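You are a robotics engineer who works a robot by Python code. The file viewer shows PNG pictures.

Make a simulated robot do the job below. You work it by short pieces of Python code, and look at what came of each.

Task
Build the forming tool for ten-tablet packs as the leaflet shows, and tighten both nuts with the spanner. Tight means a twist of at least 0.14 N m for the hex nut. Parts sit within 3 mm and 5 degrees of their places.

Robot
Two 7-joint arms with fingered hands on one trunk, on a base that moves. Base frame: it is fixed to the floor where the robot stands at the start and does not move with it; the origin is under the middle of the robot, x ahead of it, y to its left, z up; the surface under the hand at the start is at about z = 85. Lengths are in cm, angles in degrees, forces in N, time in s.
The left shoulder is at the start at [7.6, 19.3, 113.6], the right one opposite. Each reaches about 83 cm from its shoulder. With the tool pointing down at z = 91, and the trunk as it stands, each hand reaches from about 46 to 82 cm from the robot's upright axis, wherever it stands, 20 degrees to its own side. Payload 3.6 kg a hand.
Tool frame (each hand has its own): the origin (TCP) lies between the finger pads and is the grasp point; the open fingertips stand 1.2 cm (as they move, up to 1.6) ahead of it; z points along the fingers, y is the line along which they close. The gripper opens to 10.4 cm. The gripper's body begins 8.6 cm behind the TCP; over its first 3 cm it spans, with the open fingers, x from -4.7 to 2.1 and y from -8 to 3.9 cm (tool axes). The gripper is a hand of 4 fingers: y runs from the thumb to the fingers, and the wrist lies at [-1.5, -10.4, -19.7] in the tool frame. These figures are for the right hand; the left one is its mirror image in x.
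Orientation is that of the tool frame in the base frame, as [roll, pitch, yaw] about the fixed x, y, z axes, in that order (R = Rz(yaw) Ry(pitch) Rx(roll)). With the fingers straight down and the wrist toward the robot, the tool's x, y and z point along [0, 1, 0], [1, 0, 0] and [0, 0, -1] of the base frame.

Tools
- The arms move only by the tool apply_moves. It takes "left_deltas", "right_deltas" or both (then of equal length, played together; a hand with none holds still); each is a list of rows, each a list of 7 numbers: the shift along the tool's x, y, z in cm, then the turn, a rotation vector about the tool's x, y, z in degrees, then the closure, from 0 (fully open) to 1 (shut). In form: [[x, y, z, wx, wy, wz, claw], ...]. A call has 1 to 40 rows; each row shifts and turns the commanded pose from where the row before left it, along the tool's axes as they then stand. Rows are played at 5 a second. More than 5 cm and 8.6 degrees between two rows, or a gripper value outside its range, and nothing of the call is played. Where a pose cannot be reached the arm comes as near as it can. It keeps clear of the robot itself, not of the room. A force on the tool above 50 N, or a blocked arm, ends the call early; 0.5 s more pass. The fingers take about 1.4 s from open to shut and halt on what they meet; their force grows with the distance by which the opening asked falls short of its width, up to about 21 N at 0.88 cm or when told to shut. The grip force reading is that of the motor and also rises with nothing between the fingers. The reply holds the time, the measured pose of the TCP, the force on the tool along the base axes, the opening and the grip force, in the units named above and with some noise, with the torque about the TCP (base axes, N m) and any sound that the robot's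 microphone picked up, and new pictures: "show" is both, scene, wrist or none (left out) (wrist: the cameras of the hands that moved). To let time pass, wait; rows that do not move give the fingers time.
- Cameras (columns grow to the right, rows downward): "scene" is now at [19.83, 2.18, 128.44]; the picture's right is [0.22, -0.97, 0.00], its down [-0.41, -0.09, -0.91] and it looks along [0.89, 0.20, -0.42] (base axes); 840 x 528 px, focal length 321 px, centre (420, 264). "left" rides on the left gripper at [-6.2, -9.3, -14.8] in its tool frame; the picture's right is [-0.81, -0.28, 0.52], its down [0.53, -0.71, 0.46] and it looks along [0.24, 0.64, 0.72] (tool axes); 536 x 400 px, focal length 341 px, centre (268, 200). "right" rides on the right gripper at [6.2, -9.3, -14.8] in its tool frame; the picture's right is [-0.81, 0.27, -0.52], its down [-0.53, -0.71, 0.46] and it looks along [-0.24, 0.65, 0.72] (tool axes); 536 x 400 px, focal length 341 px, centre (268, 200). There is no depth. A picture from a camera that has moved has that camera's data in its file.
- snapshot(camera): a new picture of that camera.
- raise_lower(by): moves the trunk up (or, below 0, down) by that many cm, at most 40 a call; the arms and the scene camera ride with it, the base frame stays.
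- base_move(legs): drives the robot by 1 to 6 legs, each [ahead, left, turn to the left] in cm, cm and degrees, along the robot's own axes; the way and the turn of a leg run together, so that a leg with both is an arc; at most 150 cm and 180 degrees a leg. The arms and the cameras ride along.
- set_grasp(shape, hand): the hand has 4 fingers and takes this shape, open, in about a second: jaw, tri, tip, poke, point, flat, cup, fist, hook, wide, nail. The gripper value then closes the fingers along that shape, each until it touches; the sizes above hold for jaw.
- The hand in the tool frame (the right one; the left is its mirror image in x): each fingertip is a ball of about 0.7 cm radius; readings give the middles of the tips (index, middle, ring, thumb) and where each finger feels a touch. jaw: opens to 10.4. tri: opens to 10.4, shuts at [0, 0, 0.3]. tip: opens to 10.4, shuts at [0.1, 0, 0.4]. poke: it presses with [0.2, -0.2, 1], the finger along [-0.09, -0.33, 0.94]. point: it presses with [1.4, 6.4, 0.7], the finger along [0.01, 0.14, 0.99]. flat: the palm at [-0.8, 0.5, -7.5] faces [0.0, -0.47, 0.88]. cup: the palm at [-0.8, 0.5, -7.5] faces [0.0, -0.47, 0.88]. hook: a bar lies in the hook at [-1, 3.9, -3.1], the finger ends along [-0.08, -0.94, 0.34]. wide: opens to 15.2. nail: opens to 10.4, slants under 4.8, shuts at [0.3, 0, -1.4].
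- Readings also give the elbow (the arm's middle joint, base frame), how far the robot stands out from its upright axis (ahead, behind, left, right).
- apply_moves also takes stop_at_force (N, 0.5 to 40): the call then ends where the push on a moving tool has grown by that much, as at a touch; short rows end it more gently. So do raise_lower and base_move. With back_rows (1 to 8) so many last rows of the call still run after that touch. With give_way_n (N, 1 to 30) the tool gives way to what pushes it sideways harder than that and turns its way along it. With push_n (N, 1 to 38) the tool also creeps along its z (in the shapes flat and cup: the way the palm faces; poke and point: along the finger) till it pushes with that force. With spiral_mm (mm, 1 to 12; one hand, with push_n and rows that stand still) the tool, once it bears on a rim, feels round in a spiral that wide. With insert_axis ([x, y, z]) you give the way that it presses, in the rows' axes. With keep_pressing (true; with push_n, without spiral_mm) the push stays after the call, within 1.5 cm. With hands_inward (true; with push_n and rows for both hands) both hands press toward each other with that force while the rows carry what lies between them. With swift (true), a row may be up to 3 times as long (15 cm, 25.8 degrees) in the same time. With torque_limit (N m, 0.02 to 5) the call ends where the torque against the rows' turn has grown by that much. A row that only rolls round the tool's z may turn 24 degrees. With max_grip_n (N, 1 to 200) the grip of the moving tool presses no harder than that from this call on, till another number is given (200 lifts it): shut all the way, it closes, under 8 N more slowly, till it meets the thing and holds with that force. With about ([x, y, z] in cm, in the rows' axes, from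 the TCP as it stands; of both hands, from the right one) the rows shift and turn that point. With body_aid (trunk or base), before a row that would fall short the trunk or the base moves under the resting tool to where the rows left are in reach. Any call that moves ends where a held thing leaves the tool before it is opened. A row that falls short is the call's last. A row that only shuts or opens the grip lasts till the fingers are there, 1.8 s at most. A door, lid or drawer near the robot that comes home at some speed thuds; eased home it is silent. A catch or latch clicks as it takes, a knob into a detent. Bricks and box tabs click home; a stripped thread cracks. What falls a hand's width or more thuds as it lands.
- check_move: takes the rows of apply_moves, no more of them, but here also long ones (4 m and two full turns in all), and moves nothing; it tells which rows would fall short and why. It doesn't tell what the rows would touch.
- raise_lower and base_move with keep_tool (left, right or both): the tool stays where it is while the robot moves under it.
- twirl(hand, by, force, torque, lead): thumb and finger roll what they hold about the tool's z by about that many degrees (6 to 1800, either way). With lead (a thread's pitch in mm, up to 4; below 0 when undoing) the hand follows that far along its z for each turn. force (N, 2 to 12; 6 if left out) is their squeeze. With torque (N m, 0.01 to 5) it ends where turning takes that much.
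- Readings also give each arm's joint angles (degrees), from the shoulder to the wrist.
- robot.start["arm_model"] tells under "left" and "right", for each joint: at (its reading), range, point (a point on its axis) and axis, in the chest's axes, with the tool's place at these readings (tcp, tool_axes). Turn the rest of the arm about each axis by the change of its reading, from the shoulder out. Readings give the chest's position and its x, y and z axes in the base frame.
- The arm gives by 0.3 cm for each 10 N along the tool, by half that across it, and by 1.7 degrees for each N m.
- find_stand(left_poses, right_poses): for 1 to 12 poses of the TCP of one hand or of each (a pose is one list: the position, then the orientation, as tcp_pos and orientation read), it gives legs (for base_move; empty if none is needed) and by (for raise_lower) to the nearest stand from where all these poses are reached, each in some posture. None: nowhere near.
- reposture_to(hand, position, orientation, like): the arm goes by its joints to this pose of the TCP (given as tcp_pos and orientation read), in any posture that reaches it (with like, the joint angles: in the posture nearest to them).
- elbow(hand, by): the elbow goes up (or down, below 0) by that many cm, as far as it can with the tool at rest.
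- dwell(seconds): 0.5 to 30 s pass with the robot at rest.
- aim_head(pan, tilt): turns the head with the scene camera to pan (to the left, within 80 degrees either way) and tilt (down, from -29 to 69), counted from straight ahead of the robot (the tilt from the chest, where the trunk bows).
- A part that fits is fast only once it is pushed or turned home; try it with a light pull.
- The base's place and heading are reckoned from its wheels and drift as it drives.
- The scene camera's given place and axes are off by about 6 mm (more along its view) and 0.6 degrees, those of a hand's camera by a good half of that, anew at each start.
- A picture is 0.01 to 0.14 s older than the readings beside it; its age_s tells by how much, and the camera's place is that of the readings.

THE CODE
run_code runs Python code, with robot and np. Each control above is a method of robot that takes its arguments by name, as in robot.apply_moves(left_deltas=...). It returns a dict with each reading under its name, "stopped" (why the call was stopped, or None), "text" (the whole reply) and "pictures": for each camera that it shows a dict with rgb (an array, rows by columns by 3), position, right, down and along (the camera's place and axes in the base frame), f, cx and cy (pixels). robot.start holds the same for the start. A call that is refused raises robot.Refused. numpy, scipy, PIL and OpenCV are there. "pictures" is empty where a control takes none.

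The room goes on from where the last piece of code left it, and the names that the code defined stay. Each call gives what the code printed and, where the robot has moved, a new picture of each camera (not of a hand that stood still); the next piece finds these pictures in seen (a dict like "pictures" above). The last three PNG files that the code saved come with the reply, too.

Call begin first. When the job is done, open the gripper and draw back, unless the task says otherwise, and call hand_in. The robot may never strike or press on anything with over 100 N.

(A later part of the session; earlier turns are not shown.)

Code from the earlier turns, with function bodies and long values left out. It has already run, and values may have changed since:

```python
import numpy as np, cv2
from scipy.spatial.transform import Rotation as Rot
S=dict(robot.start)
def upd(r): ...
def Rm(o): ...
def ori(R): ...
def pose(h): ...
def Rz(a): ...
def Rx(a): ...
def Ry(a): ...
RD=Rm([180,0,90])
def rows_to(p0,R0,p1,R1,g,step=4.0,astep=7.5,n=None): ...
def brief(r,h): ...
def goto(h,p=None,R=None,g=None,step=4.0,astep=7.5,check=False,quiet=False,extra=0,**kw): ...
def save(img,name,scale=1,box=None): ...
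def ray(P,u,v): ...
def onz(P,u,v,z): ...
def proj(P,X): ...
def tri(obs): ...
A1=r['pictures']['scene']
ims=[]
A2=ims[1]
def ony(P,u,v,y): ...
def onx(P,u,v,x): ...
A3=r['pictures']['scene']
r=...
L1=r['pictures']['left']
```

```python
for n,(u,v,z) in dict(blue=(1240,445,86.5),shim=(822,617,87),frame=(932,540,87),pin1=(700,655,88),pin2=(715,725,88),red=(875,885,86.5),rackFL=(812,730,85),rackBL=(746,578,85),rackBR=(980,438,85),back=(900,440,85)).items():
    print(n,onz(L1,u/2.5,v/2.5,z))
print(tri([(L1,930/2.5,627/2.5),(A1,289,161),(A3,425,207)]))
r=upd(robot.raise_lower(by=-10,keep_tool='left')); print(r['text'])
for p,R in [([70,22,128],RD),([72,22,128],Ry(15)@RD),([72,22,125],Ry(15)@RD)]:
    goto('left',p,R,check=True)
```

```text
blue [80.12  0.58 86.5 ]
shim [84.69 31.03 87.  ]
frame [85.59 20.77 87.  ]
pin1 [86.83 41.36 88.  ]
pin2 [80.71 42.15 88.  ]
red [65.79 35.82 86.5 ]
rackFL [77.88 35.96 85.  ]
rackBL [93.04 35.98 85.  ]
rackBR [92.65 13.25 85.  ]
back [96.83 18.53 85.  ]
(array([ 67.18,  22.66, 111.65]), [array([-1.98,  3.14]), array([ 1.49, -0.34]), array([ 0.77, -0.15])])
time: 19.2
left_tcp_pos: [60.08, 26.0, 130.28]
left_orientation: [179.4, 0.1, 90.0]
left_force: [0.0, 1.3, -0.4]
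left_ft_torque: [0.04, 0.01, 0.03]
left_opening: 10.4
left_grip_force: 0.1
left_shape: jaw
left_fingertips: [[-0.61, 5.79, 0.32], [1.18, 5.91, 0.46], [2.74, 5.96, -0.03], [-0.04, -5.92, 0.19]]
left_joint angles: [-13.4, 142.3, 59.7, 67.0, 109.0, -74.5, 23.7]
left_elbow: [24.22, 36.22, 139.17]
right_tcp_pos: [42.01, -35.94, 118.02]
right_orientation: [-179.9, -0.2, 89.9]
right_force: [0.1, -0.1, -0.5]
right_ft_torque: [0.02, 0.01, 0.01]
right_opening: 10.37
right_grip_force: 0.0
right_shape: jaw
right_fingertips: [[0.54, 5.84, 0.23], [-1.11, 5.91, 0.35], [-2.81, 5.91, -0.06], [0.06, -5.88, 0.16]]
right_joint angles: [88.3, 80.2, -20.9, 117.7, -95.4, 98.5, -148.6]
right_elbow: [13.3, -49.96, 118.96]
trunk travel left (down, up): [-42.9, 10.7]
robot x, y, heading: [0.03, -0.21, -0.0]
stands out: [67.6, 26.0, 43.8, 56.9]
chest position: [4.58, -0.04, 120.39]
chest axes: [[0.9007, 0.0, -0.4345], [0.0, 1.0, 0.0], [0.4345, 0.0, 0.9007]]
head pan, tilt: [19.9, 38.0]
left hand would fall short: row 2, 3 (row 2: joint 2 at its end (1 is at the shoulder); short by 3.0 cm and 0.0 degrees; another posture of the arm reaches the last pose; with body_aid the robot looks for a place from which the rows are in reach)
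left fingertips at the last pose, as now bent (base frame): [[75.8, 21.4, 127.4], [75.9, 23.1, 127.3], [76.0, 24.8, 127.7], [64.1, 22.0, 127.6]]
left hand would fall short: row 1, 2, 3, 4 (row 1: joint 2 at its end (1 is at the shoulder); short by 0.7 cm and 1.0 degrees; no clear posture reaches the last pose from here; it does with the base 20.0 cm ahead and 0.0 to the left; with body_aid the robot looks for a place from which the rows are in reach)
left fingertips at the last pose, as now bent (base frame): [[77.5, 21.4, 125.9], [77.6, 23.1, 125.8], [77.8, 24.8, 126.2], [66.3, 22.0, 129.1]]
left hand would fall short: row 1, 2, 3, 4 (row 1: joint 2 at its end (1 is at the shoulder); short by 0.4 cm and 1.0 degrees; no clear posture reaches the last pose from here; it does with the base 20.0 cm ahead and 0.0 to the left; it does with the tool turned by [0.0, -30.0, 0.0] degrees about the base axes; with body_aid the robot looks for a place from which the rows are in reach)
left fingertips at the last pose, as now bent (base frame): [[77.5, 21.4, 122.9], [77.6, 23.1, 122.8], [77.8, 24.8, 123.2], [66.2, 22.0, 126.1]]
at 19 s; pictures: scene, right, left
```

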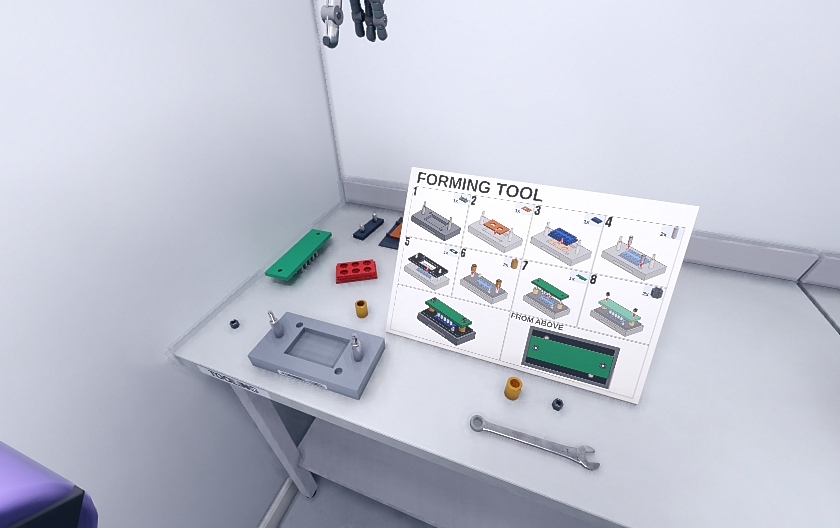

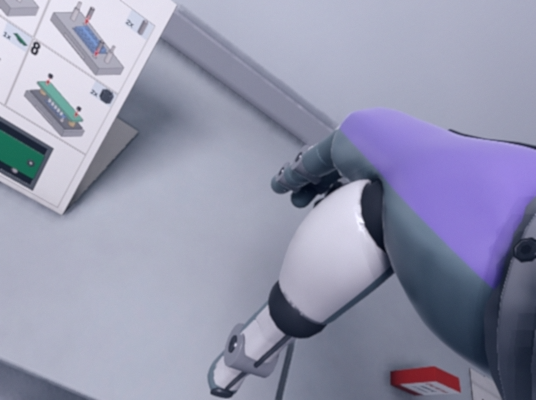

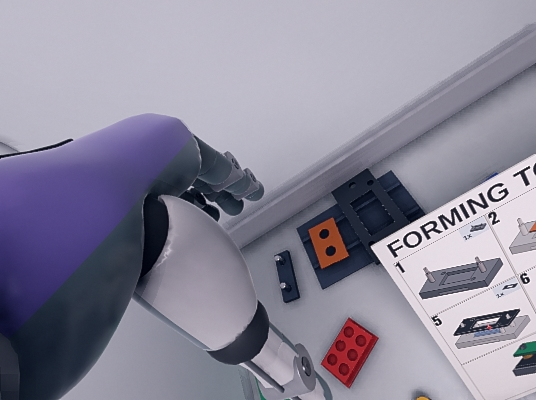

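```python
r=upd(robot.aim_head(pan=0,tilt=69)); A4=r['pictures']['scene']; save(A4,'a.png',1.5)
print({k:v for k,v in A4.items() if k!='rgb'})
AM=robot.start['arm_model']
def fk(h,q,chest=None):
    m=AM[h]
    if chest is None: chest=(np.array(S['chest position']),np.array(S['chest axes']).T)
    R=np.eye(3);t=np.zeros(3);pts=[];axs=[]
    for i in range(7):
        a=np.array(m['axis'][i]);a=a/np.linalg.norm(a);p=np.array(m['point'][i])
        pts.append(R@p+t);axs.append(R@a)
        Ri=Rot.from_rotvec(a*np.radians(q[i]-m['at'][i])).as_matrix()
        t=t+R@(p-Ri@p);R=R@Ri
    tcp=R@np.array(m['tcp'])+t;Rt=R@np.array(m['tool_axes']).T
    c,Rc=chest
    return c+Rc@tcp,Rc@Rt,np.array(pts)@Rc.T+c,np.array(axs)@Rc.T
for h in ['left','right']:
    p,R,pts,_=fk(h,S[h+'_joint angles']);print(p,ori(R),S[h+'_tcp_pos'],S[h+'_orientation'],pts[3],S[h+'_elbow'],pts[5])
for h in ['left','right']:
  for p in [[85,31,88],[85,21,88],[76,0,88],[87,42,90],[43,32,90]]:
    for yaw in [0,-90,90]:
        o=ori(Rz(yaw)@RD)
        try:
            r=robot.find_stand(**{h+'_poses':[[*p,*map(float,o)]]}); print(h,p,yaw,r['text'].replace('\n',' | '))
        except Exception as e: print(e)
```

```text
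{'position': array([ 14.37,  -0.01, 128.31]), 'right': array([-0., -1.,  0.]), 'down': array([-0.93,  0.  , -0.36]), 'along': array([ 0.36, -0.  , -0.93]), 'f': 320.6, 'cx': 420.0, 'cy': 264.0, 'age_s': 0.046}
[ 60.08  25.96 130.04] [179.61   0.03  89.9 ] [60.1, 26.08, 130.06] [179.6, 0.0, 90.0] [ 24.14  36.3  138.89] [24.14, 36.36, 138.79] [ 49.51  27.49 149.69]
[ 41.93 -36.04 117.92] [-179.73   -0.17   89.91] [41.93, -35.95, 118.02] [-179.8, -0.2, 89.9] [ 13.19 -49.89 119.03] [13.21, -49.7, 119.19] [ 31.58 -37.59 137.69]
left [85, 31, 88] 0 legs: [[22.5, 7.5, 0.0]] | by: 0.0
left [85, 31, 88] -90 legs: [[22.5, 22.5, 0.0], [0.0, 0.0, -30.0]] | by: -10.0
left [85, 31, 88] 90 legs: [[30.0, 0.0, 0.0]] | by: 0.0
left [85, 21, 88] 0 legs: [[22.5, 0.0, 0.0]] | by: 0.0
left [85, 21, 88] -90 legs: [[22.5, 15.0, 0.0], [0.0, 0.0, -30.0]] | by: -10.0
left [85, 21, 88] 90 legs: [[30.0, -7.5, 0.0]] | by: 0.0
left [76, 0, 88] 0 legs: [[15.0, -7.5, 0.0]] | by: 0.0
left [76, 0, 88] -90 legs: [[22.5, 0.0, 0.0]] | by: -10.0
left [76, 0, 88] 90 legs: [[30.0, -7.5, 0.0]] | by: 0.0
left [87, 42, 90] 0 legs: [[30.0, 0.0, 0.0]] | by: 0.0
left [87, 42, 90] -90 legs: [[30.0, 22.5, 0.0]] | by: 0.0
left [87, 42, 90] 90 legs: [[22.5, 7.5, 0.0], [0.0, 0.0, -30.0]] | by: -10.0
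left [43, 32, 90] 0 legs: [] | by: 0.0
left [43, 32, 90] -90 legs: [] | by: 0.0
left [43, 32, 90] 90 legs: [] | by: 0.0
right [85, 31, 88] 0 legs: [[30.0, 22.5, 0.0]] | by: 0.0
right [85, 31, 88] -90 legs: [[22.5, 22.5, 0.0], [0.0, 0.0, 60.0]] | by: 0.0
right [85, 31, 88] 90 legs: [[22.5, 22.5, 0.0], [0.0, 0.0, 30.0]] | by: -10.0
right [85, 21, 88] 0 legs: [[30.0, 15.0, 0.0]] | by: 0.0
right [85, 21, 88] -90 legs: [[22.5, 22.5, 0.0], [0.0, 0.0, 30.0]] | by: -20.0
right [85, 21, 88] 90 legs: [[22.5, 15.0, 0.0], [0.0, 0.0, 30.0]] | by: -10.0
right [76, 0, 88] 0 legs: [[15.0, 7.5, 0.0]] | by: 0.0
right [76, 0, 88] -90 legs: [[30.0, 7.5, 0.0]] | by: 0.0
right [76, 0, 88] 90 legs: [[22.5, 0.0, 0.0]] | by: -10.0
right [87, 42, 90] 0 legs: [[22.5, 22.5, 0.0], [0.0, 0.0, 30.0]] | by: -10.0
right [87, 42, 90] -90 legs: [[22.5, 22.5, 0.0], [0.0, 0.0, 60.0]] | by: -10.0
right [87, 42, 90] 90 legs: [[22.5, 22.5, 0.0], [0.0, 0.0, 60.0]] | by: -10.0
right [43, 32, 90] 0 legs: [[7.5, 7.5, 0.0]] | by: 0.0
right [43, 32, 90] -90 legs: [[15.0, 22.5, 0.0]] | by: 0.0
right [43, 32, 90] 90 legs: [[7.5, 7.5, 0.0]] | by: 0.0
at 21 s; pictures: scene, a.png
```

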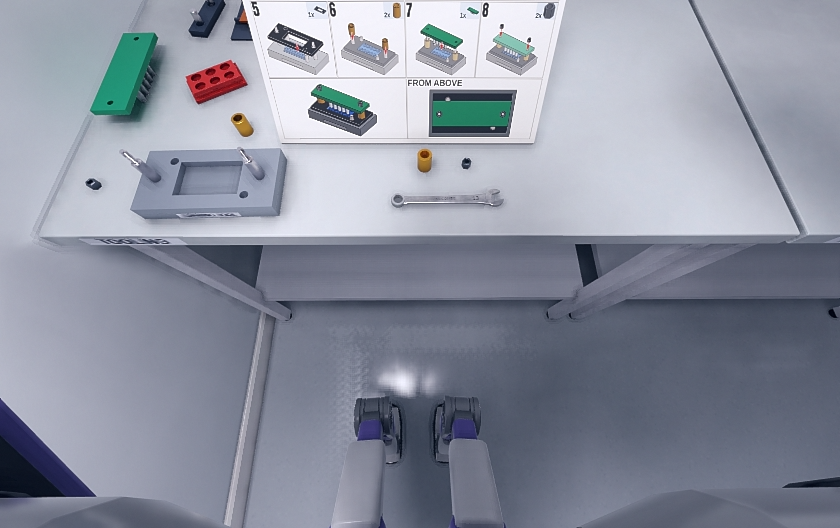

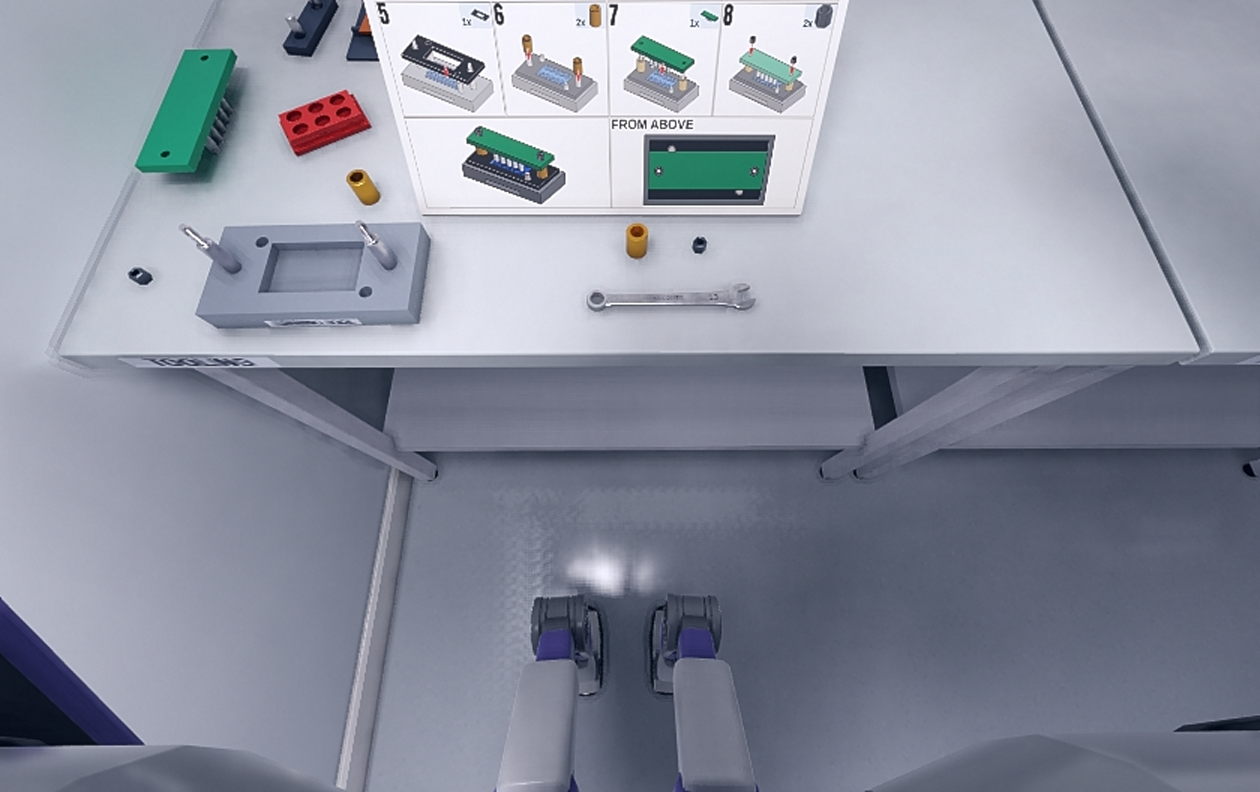

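```python
for n,(u,v,z) in dict(bb_floor1=(363,790,0),bb_floor2=(413,480,0),bb_top1=(335,790,8),bb_top2=(392,470,8),leg=(432,475,0),leg2=(828,472,0),tabL=(60,353,85),tabM=(640,352,85),tabR=(1195,350,85),tabL2=(215,5,85),shelf=(640,447,20),shelfb=(640,447,30),knee=(560,596,45),knee2=(560,596,30),foot=(595,603,0),heel=(592,696,0)).items():
    print(n,onz(A4,u/1.5,v/1.5,z))
print(tri([(A4,398/1.5,449/1.5),(A3,325,459),(A2,652/2,915/2)]))
print(onz(seen['right'] if 'right' in seen else robot.snapshot(camera='right')['pictures']['right'],137,133,85))
save(A4,'a.png',4,(200,230,420,528))
```

```text
bb_floor1 [-27.58  58.03   0.  ]
bb_floor2 [40.05 58.11  0.  ]
bb_top1 [-24.96  60.11   8.  ]
bb_top2 [41.   60.22  8.  ]
leg [41.39 53.22  0.  ]
leg2 [ 42.07 -53.44   0.  ]
tabL [35.85 56.99 85.  ]
tabM [35.89 -1.04 85.  ]
tabR [ 36.04 -56.71  85.  ]
tabL2 [90.39 58.43 85.  ]
shelf [43.67 -2.37 20.  ]
shelfb [40.96 -2.15 30.  ]
knee [12.36 11.19 45.  ]
knee2 [12.   13.21 30.  ]
foot [9.68 8.58 0.  ]
heel [-10.01   8.77   0.  ]
(array([37.04, 41.75, 44.29]), [array([-0.2, -0.9]), array([ 0.77, -5.01]), array([-2.25,  7.14])])
[ 71.53 -19.91  85.  ]
at 21 s; pictures: a.png
```

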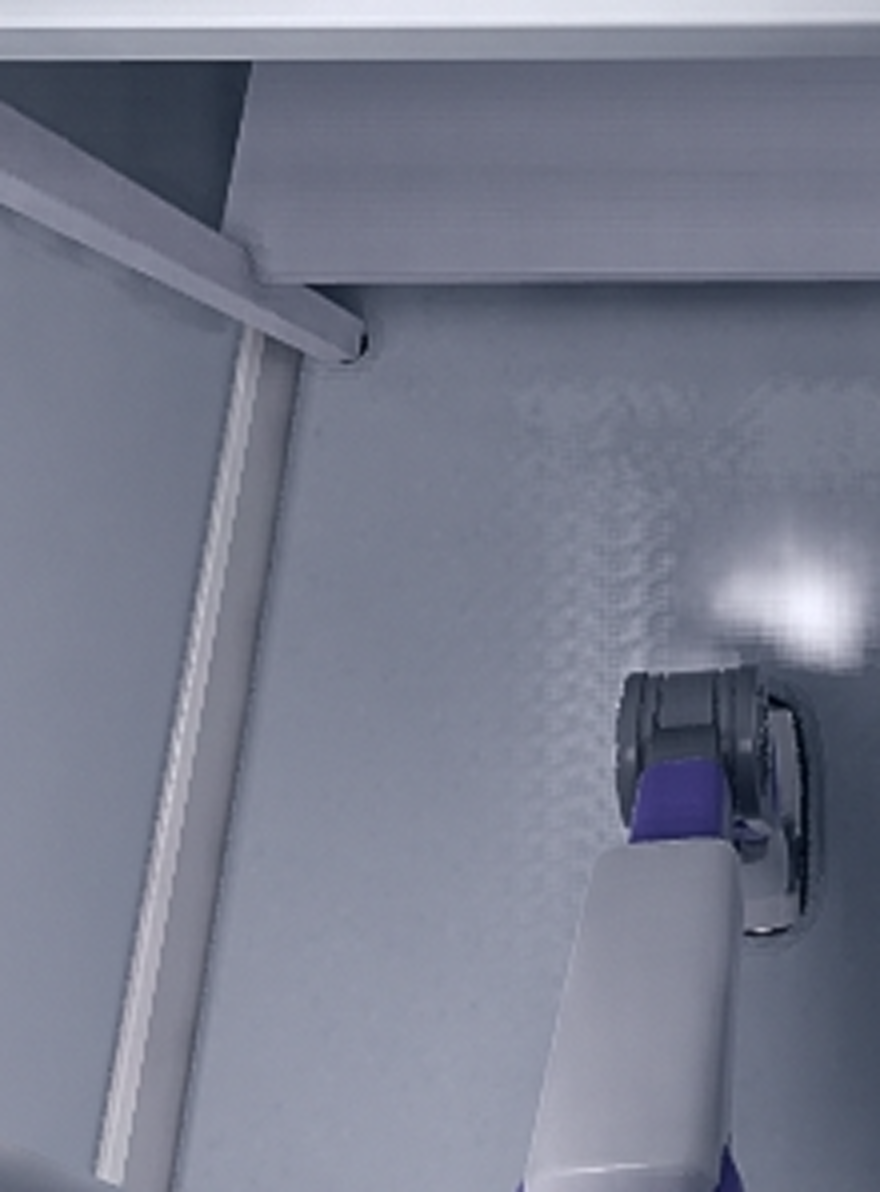

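```python
r=upd(robot.base_move(legs=[[18,0,0]],stop_at_force=10)); print(r['text'])
A5=r['pictures']['scene']
r=upd(robot.aim_head(pan=0,tilt=45)); A6=r['pictures']['scene']; save(A6,'a.png',2)
L2=robot.snapshot(camera='left')['pictures']['left']; save(L2,'b.png',2.5)
```

```text
time: 24.7
left_tcp_pos: [78.46, 26.08, 130.12]
left_orientation: [179.6, 0.0, 90.1]
left_force: [-0.5, 0.4, -0.4]
left_ft_torque: [0.03, 0.02, 0.0]
left_opening: 10.4
left_grip_force: 0.0
left_shape: jaw
left_fingertips: [[-0.61, 5.79, 0.32], [1.18, 5.91, 0.46], [2.74, 5.96, -0.03], [-0.04, -5.92, 0.19]]
left_joint angles: [-13.5, 142.4, 59.7, 66.8, 109.1, -74.4, 23.7]
left_elbow: [42.41, 36.24, 138.71]
right_tcp_pos: [60.42, -35.97, 118.13]
right_orientation: [-179.8, -0.2, 90.0]
right_force: [0.1, -0.1, 0.5]
right_ft_torque: [0.01, 0.0, 0.02]
right_opening: 10.37
right_grip_force: 0.1
right_shape: jaw
right_fingertips: [[0.54, 5.84, 0.23], [-1.11, 5.91, 0.35], [-2.81, 5.91, -0.06], [0.06, -5.88, 0.16]]
right_joint angles: [88.1, 80.4, -20.9, 117.8, -95.3, 98.3, -148.6]
right_elbow: [32.01, -49.72, 119.19]
trunk travel left (down, up): [-42.8, 10.9]
robot x, y, heading: [18.06, 0.03, -0.1]
stands out: [67.7, 26.0, 43.7, 56.9]
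chest position: [23.02, -0.04, 120.43]
chest axes: [[0.9008, 0.0016, -0.4343], [-0.0017, 1.0, 0.0], [0.4343, 0.0008, 0.9008]]
head pan, tilt: [-0.1, 68.8]
at 26 s; pictures: scene, right, left, a.png, b.png
```

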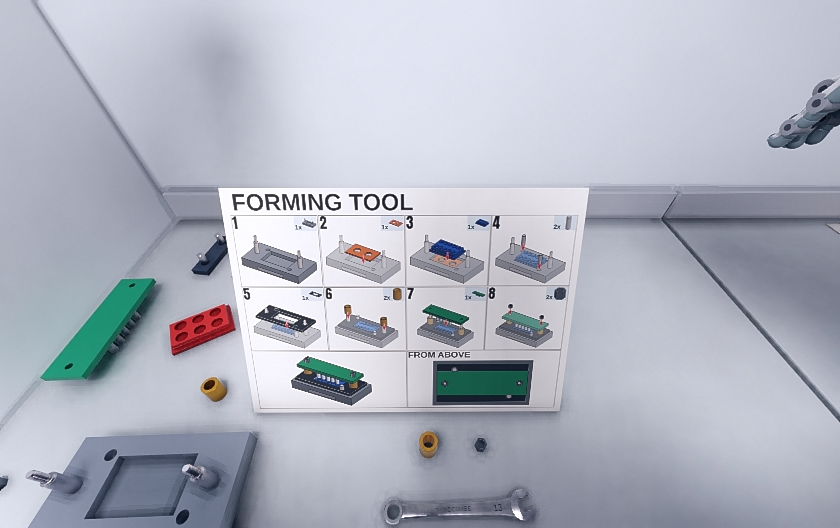

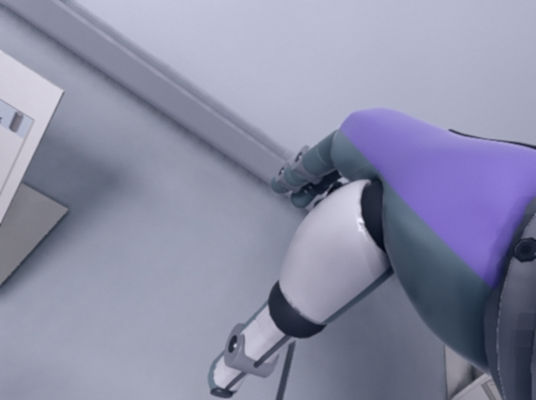

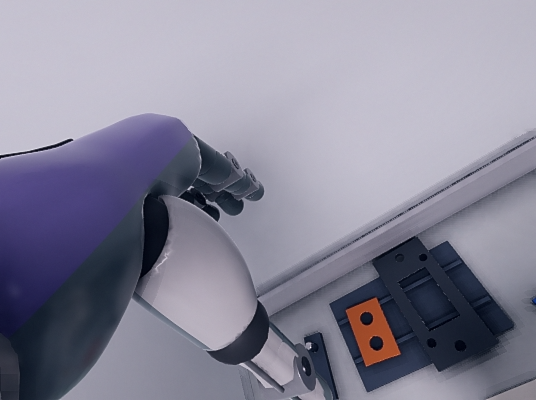

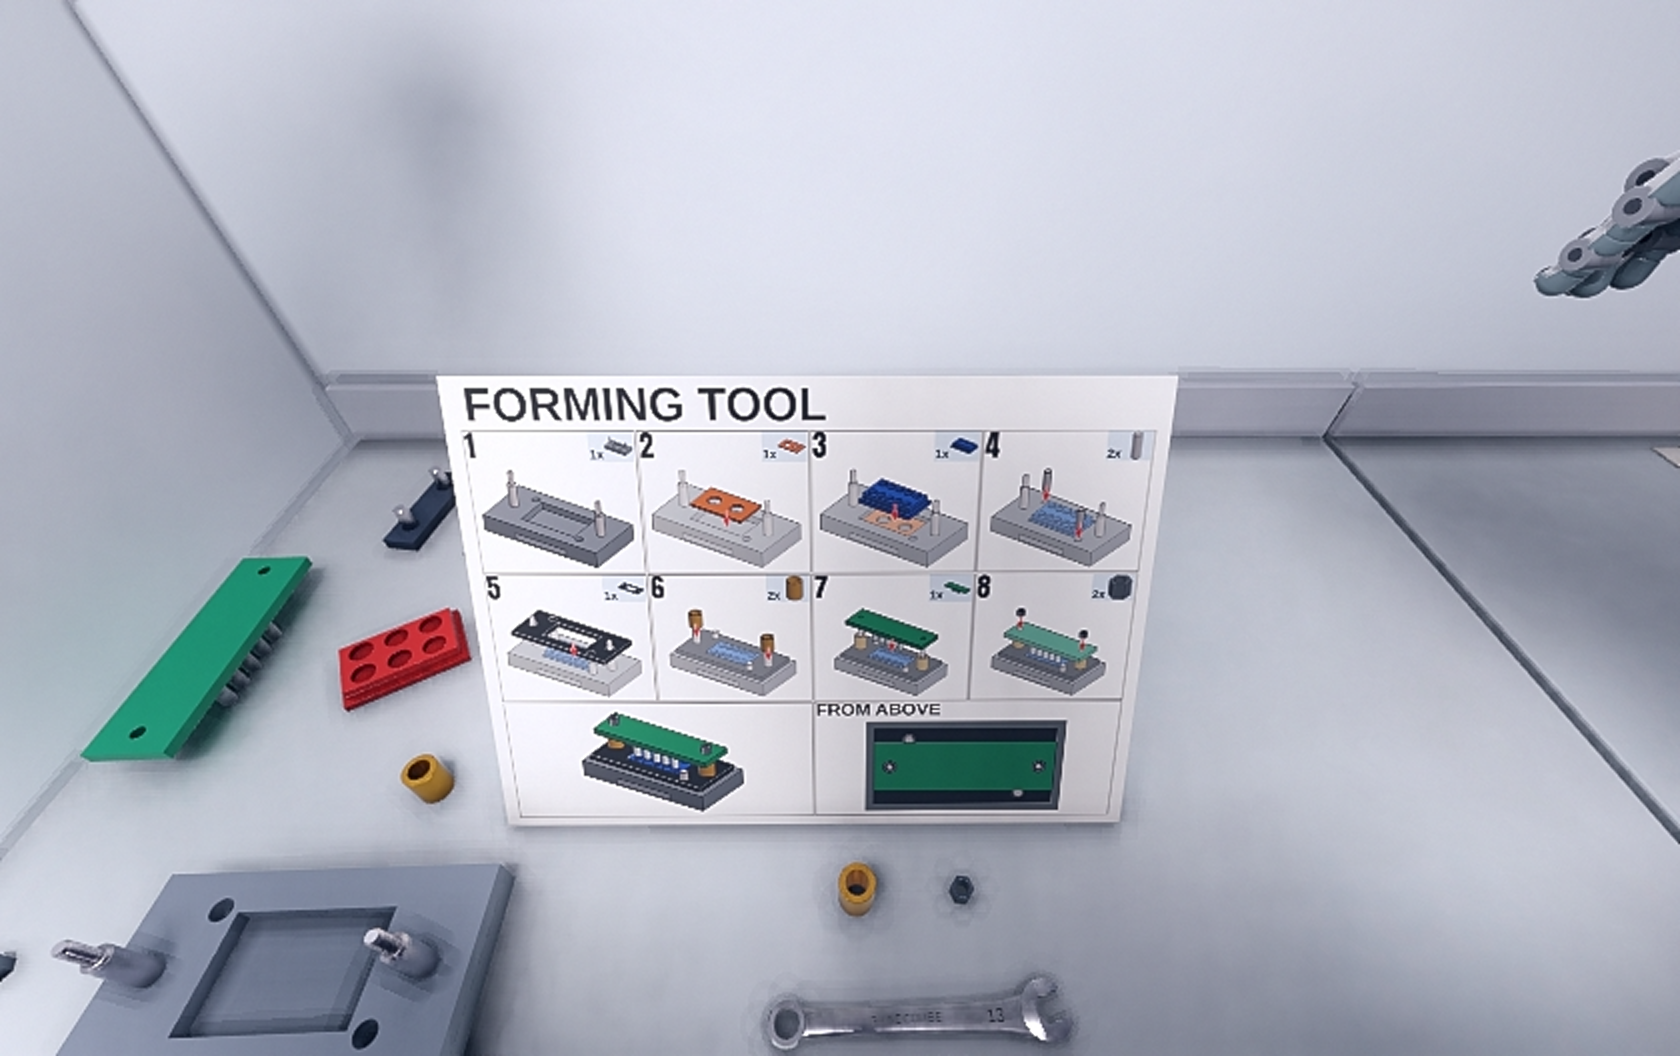

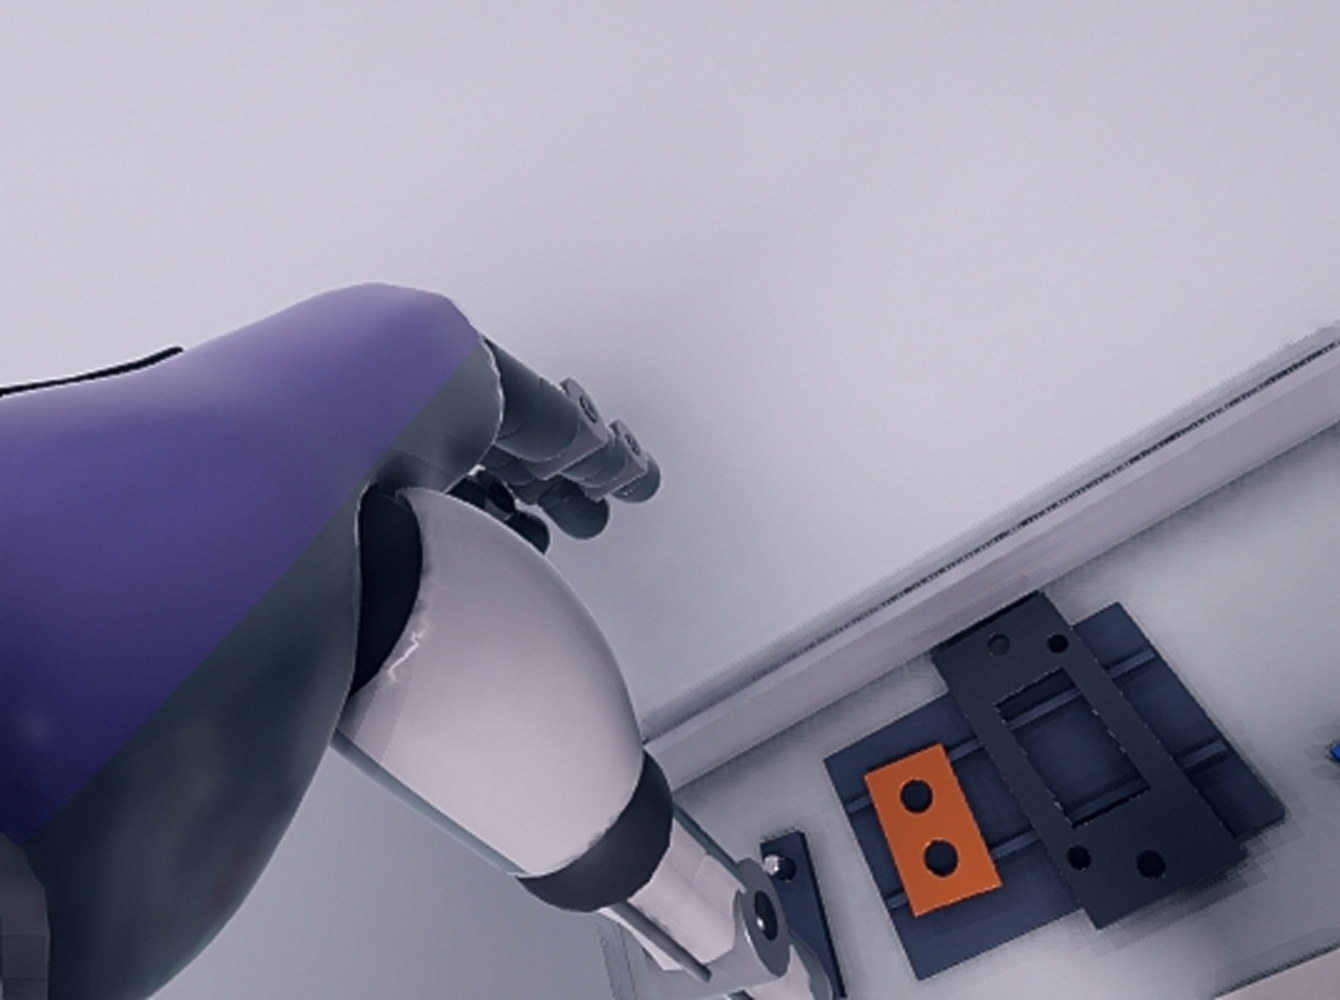

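```python
r=goto('left',[80,26,122],Rz(-75)@RD,check=True)
if 'every row' in r['text']:
    r=goto('left',[80,26,122],Rz(-75)@RD,show='wrist',extra=2); print(S['left_elbow'],S['stands out'],S['left_joint angles'])
    L3=r['pictures']['left']; save(L3,'a.png',2.5)
```

```text
left hand would fall short: row 10, 11 (row 10: joint 2 at its end (1 is at the shoulder); short by 0.5 cm and 5.0 degrees; no clear posture reaches the last pose from here; it does with the base 10.0 cm ahead and 0.0 to the left; it does with the tool turned by [4.0, -14.0, 0.0] degrees about the base axes; with body_aid the robot looks for a place from which the rows are in reach)
left fingertips at the last pose, as now bent (base frame): [[81.0, 20.3, 121.7], [82.6, 20.6, 121.6], [84.3, 21.0, 122.0], [78.5, 31.8, 121.8]]
at 26 s; pictures: scene
```

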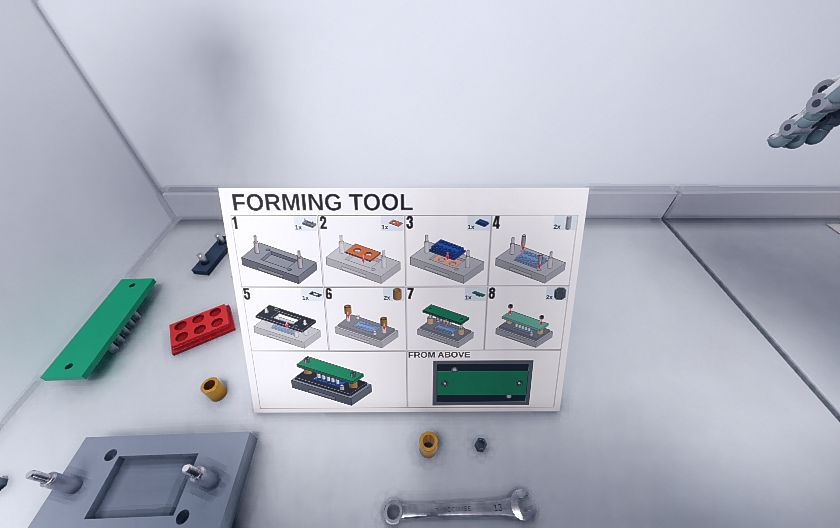

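```python
p,R=[80,26,121],Rz(-55)@RD
r=goto('left',p,R,check=True)
if 'every row' in r['text']:
    r=goto('left',p,R,show='wrist',extra=2); print(S['left_elbow'],S['stands out'],S['left_joint angles'])
    L3=r['pictures']['left']; save(L3,'a.png',2.5)
```

```text
every row is in reach
left fingertips at the last pose, as now bent (base frame): [[82.9, 20.9, 120.7], [84.3, 21.8, 120.6], [85.8, 22.7, 121.0], [76.7, 30.9, 120.8]]
left pos [80.04, 25.93, 121.08] ori [179.9, 0.3, 34.5] F [0.2, 0.2, -0.5] T [-0.01, -0.02, 0.02] open 10.4 gf 0.0 stopped None
[48.16, 36.74, 131.51] [68.5, 26.0, 46.0, 56.9] [-35.6, 140.9, 75.3, 48.4, 130.7, -81.3, -44.7]
at 28 s; pictures: scene, left, a.png
```

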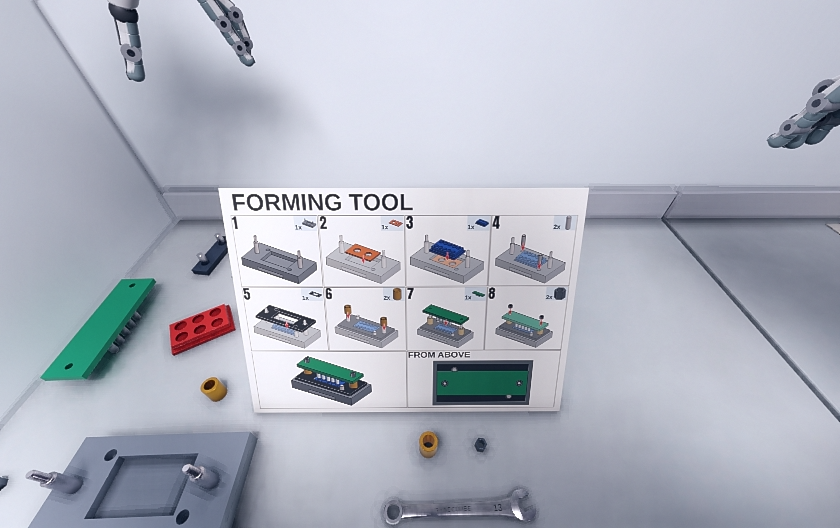

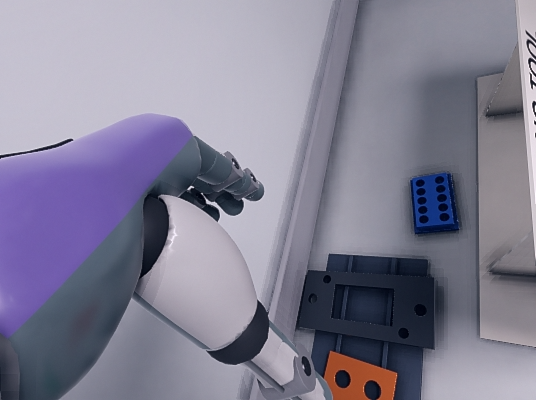

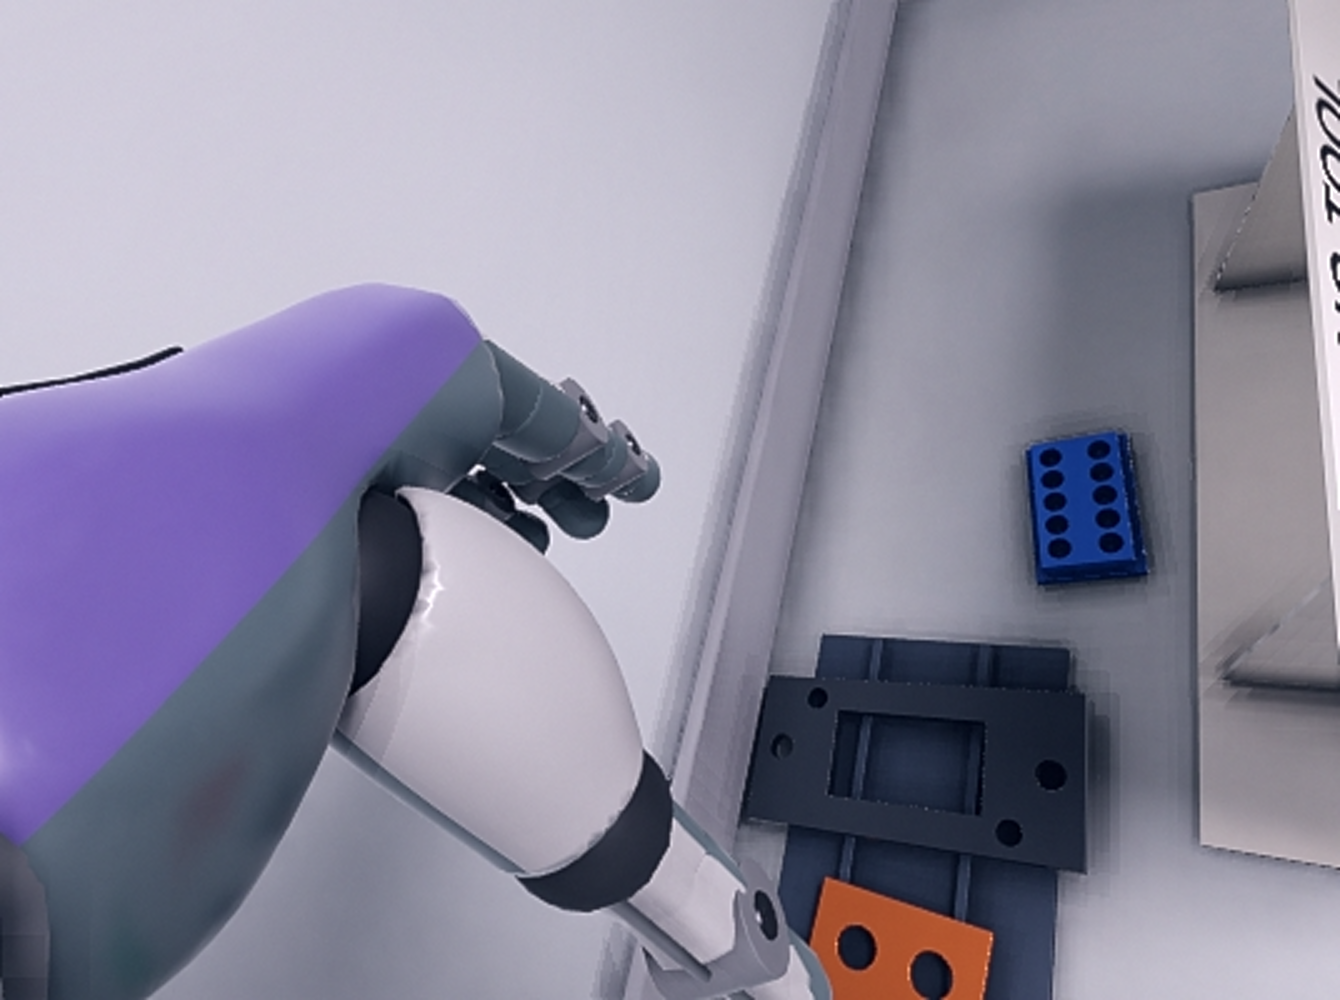

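```python
for n,(u,v,z) in dict(b1=(1030,447,87),b2=(1116,433,87),b3=(1135,560,87),b4=(1040,566,87),bb3=(1147,574,85),bb4=(1037,585,85),st1=(1193,195,85.3),st2=(1200,845,85.3),
   f1=(769,675,88),f2=(1085,694,88),f3=(1087,873,88),f4=(744,817,88),w1=(838,711,88),w2=(987,722,88),w3=(981,817,88),w4=(829,795,88),h1=(781,745,88),h2=(1051,775,88),d1=(817,697,88),d2=(1008,832,88),
   r1=(822,635,85.3),r2=(1070,648,85.3),top1=(1290,5,111.7),top2=(1338,540,111.7)).items():
    print(n,onz(L3,u/2.5,v/2.5,z))
print(tri([(L3,1087/2.5,873/2.5),(L2,1098/2.5,928/2.5)]))
print(tri([(L3,1085/2.5,694/2.5),(L2,1249/2.5,858/2.5)]))
print(tri([(L3,817/2.5,697/2.5),(L2,1057/2.5,643/2.5),(L1,927/2.5,466/2.5)]))
print(tri([(L3,856/2.5,947/2.5),(L2,916/2.5,796/2.5),(L1,813/2.5,593/2.5)]))
```

```text
b1 [80.91  0.56 87.  ]
b2 [76.11 -0.04 87.  ]
b3 [74.97  8.26 87.  ]
b4 [79.84  8.69 87.  ]
bb3 [74.57  8.23 85.  ]
bb4 [80.36  9.06 85.  ]
st1 [ 72.14 -19.57  85.3 ]
st2 [72.13 22.49 85.3 ]
f1 [95.32 16.9  88.  ]
f2 [77.02 16.34 88.  ]
f3 [76.6  25.03 88.  ]
f4 [95.14 25.62 88.  ]
w1 [90.32 18.69 88.  ]
w2 [81.77 18.36 88.  ]
w3 [81.65 23.31 88.  ]
w4 [90.06 23.54 88.  ]
h1 [93.6  21.14 88.  ]
h2 [78.42 20.7  88.  ]
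d1 [91.81 17.98 88.  ]
d2 [80.28 23.81 88.  ]
r1 [93.46 13.12 85.3 ]
r2 [78.31 12.98 85.3 ]
top1 [ 67.95  -1.41 111.7 ]
top2 [ 67.86  18.73 111.7 ]
(array([76.78, 24.88, 86.59]), [array([0.19, 0.03]), array([-0.13, -0.15])])
(array([76.99, 16.09, 87.16]), [array([1.28, 0.04]), array([-0.96, -1.07])])
(array([92.22, 17.84, 86.57]), [array([1.26, 1.54]), array([ 0.29, -0.26]), array([-0.08, -1.21])])
(array([87.92, 31.  , 85.74]), [array([1.25, 1.6 ]), array([ 0.13, -0.51]), array([ 0.03, -0.75])])
at 28 s; pictures: none, as the robot has not moved
```

```python
print(onz(A6,509/2,823/2,85),onz(A6,1120/2,821/2,85)); print(onz(A4,422/1.5,213/1.5,85),onz(A4,800/1.5,213/1.5,85))
def draw_arm(P,h,img=None,sc=2):
    p,R,pts,axs=fk(h,S[h+'_joint angles'])
    im=cv2.resize(P['rgb'],None,fx=sc,fy=sc,interpolation=cv2.INTER_CUBIC)
    E=pts[3];W=pts[5]
    for t in np.linspace(0,1,8):
        X=E+(W-E)*t; uv=proj(P,X)*sc; z=(X-P['position'])@P['along']
        cv2.circle(im,tuple(int(a) for a in uv),3,(255,0,0),-1)
        d=(W-E)/np.linalg.norm(W-E); n=np.cross(d,X-P['position']); n/=np.linalg.norm(n)
        for k in range(-9,10):
            uv=proj(P,X+n*k)*sc; cv2.circle(im,tuple(int(a) for a in uv),3 if k%5==0 else 1,(255,255,0) if k%5 else (0,255,0),-1)
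    cv2.line(im,tuple(int(a) for a in proj(P,W)*sc),tuple(int(a) for a in proj(P,p)*sc),(255,0,0),1)
    return im
r=upd(robot.aim_head(pan=55,tilt=-5)); save(draw_arm(r['pictures']['scene'],'left'),'a.png')
r=upd(robot.aim_head(pan=-70,tilt=10)); save(draw_arm(r['pictures']['scene'],'right'),'b.png')
```

```text
[52.77 23.19 85.  ] [ 52.92 -19.63  85.  ]
[53.43 23.51 85.  ] [ 53.38 -19.32  85.  ]
at 32 s; pictures: scene, a.png, b.png
```

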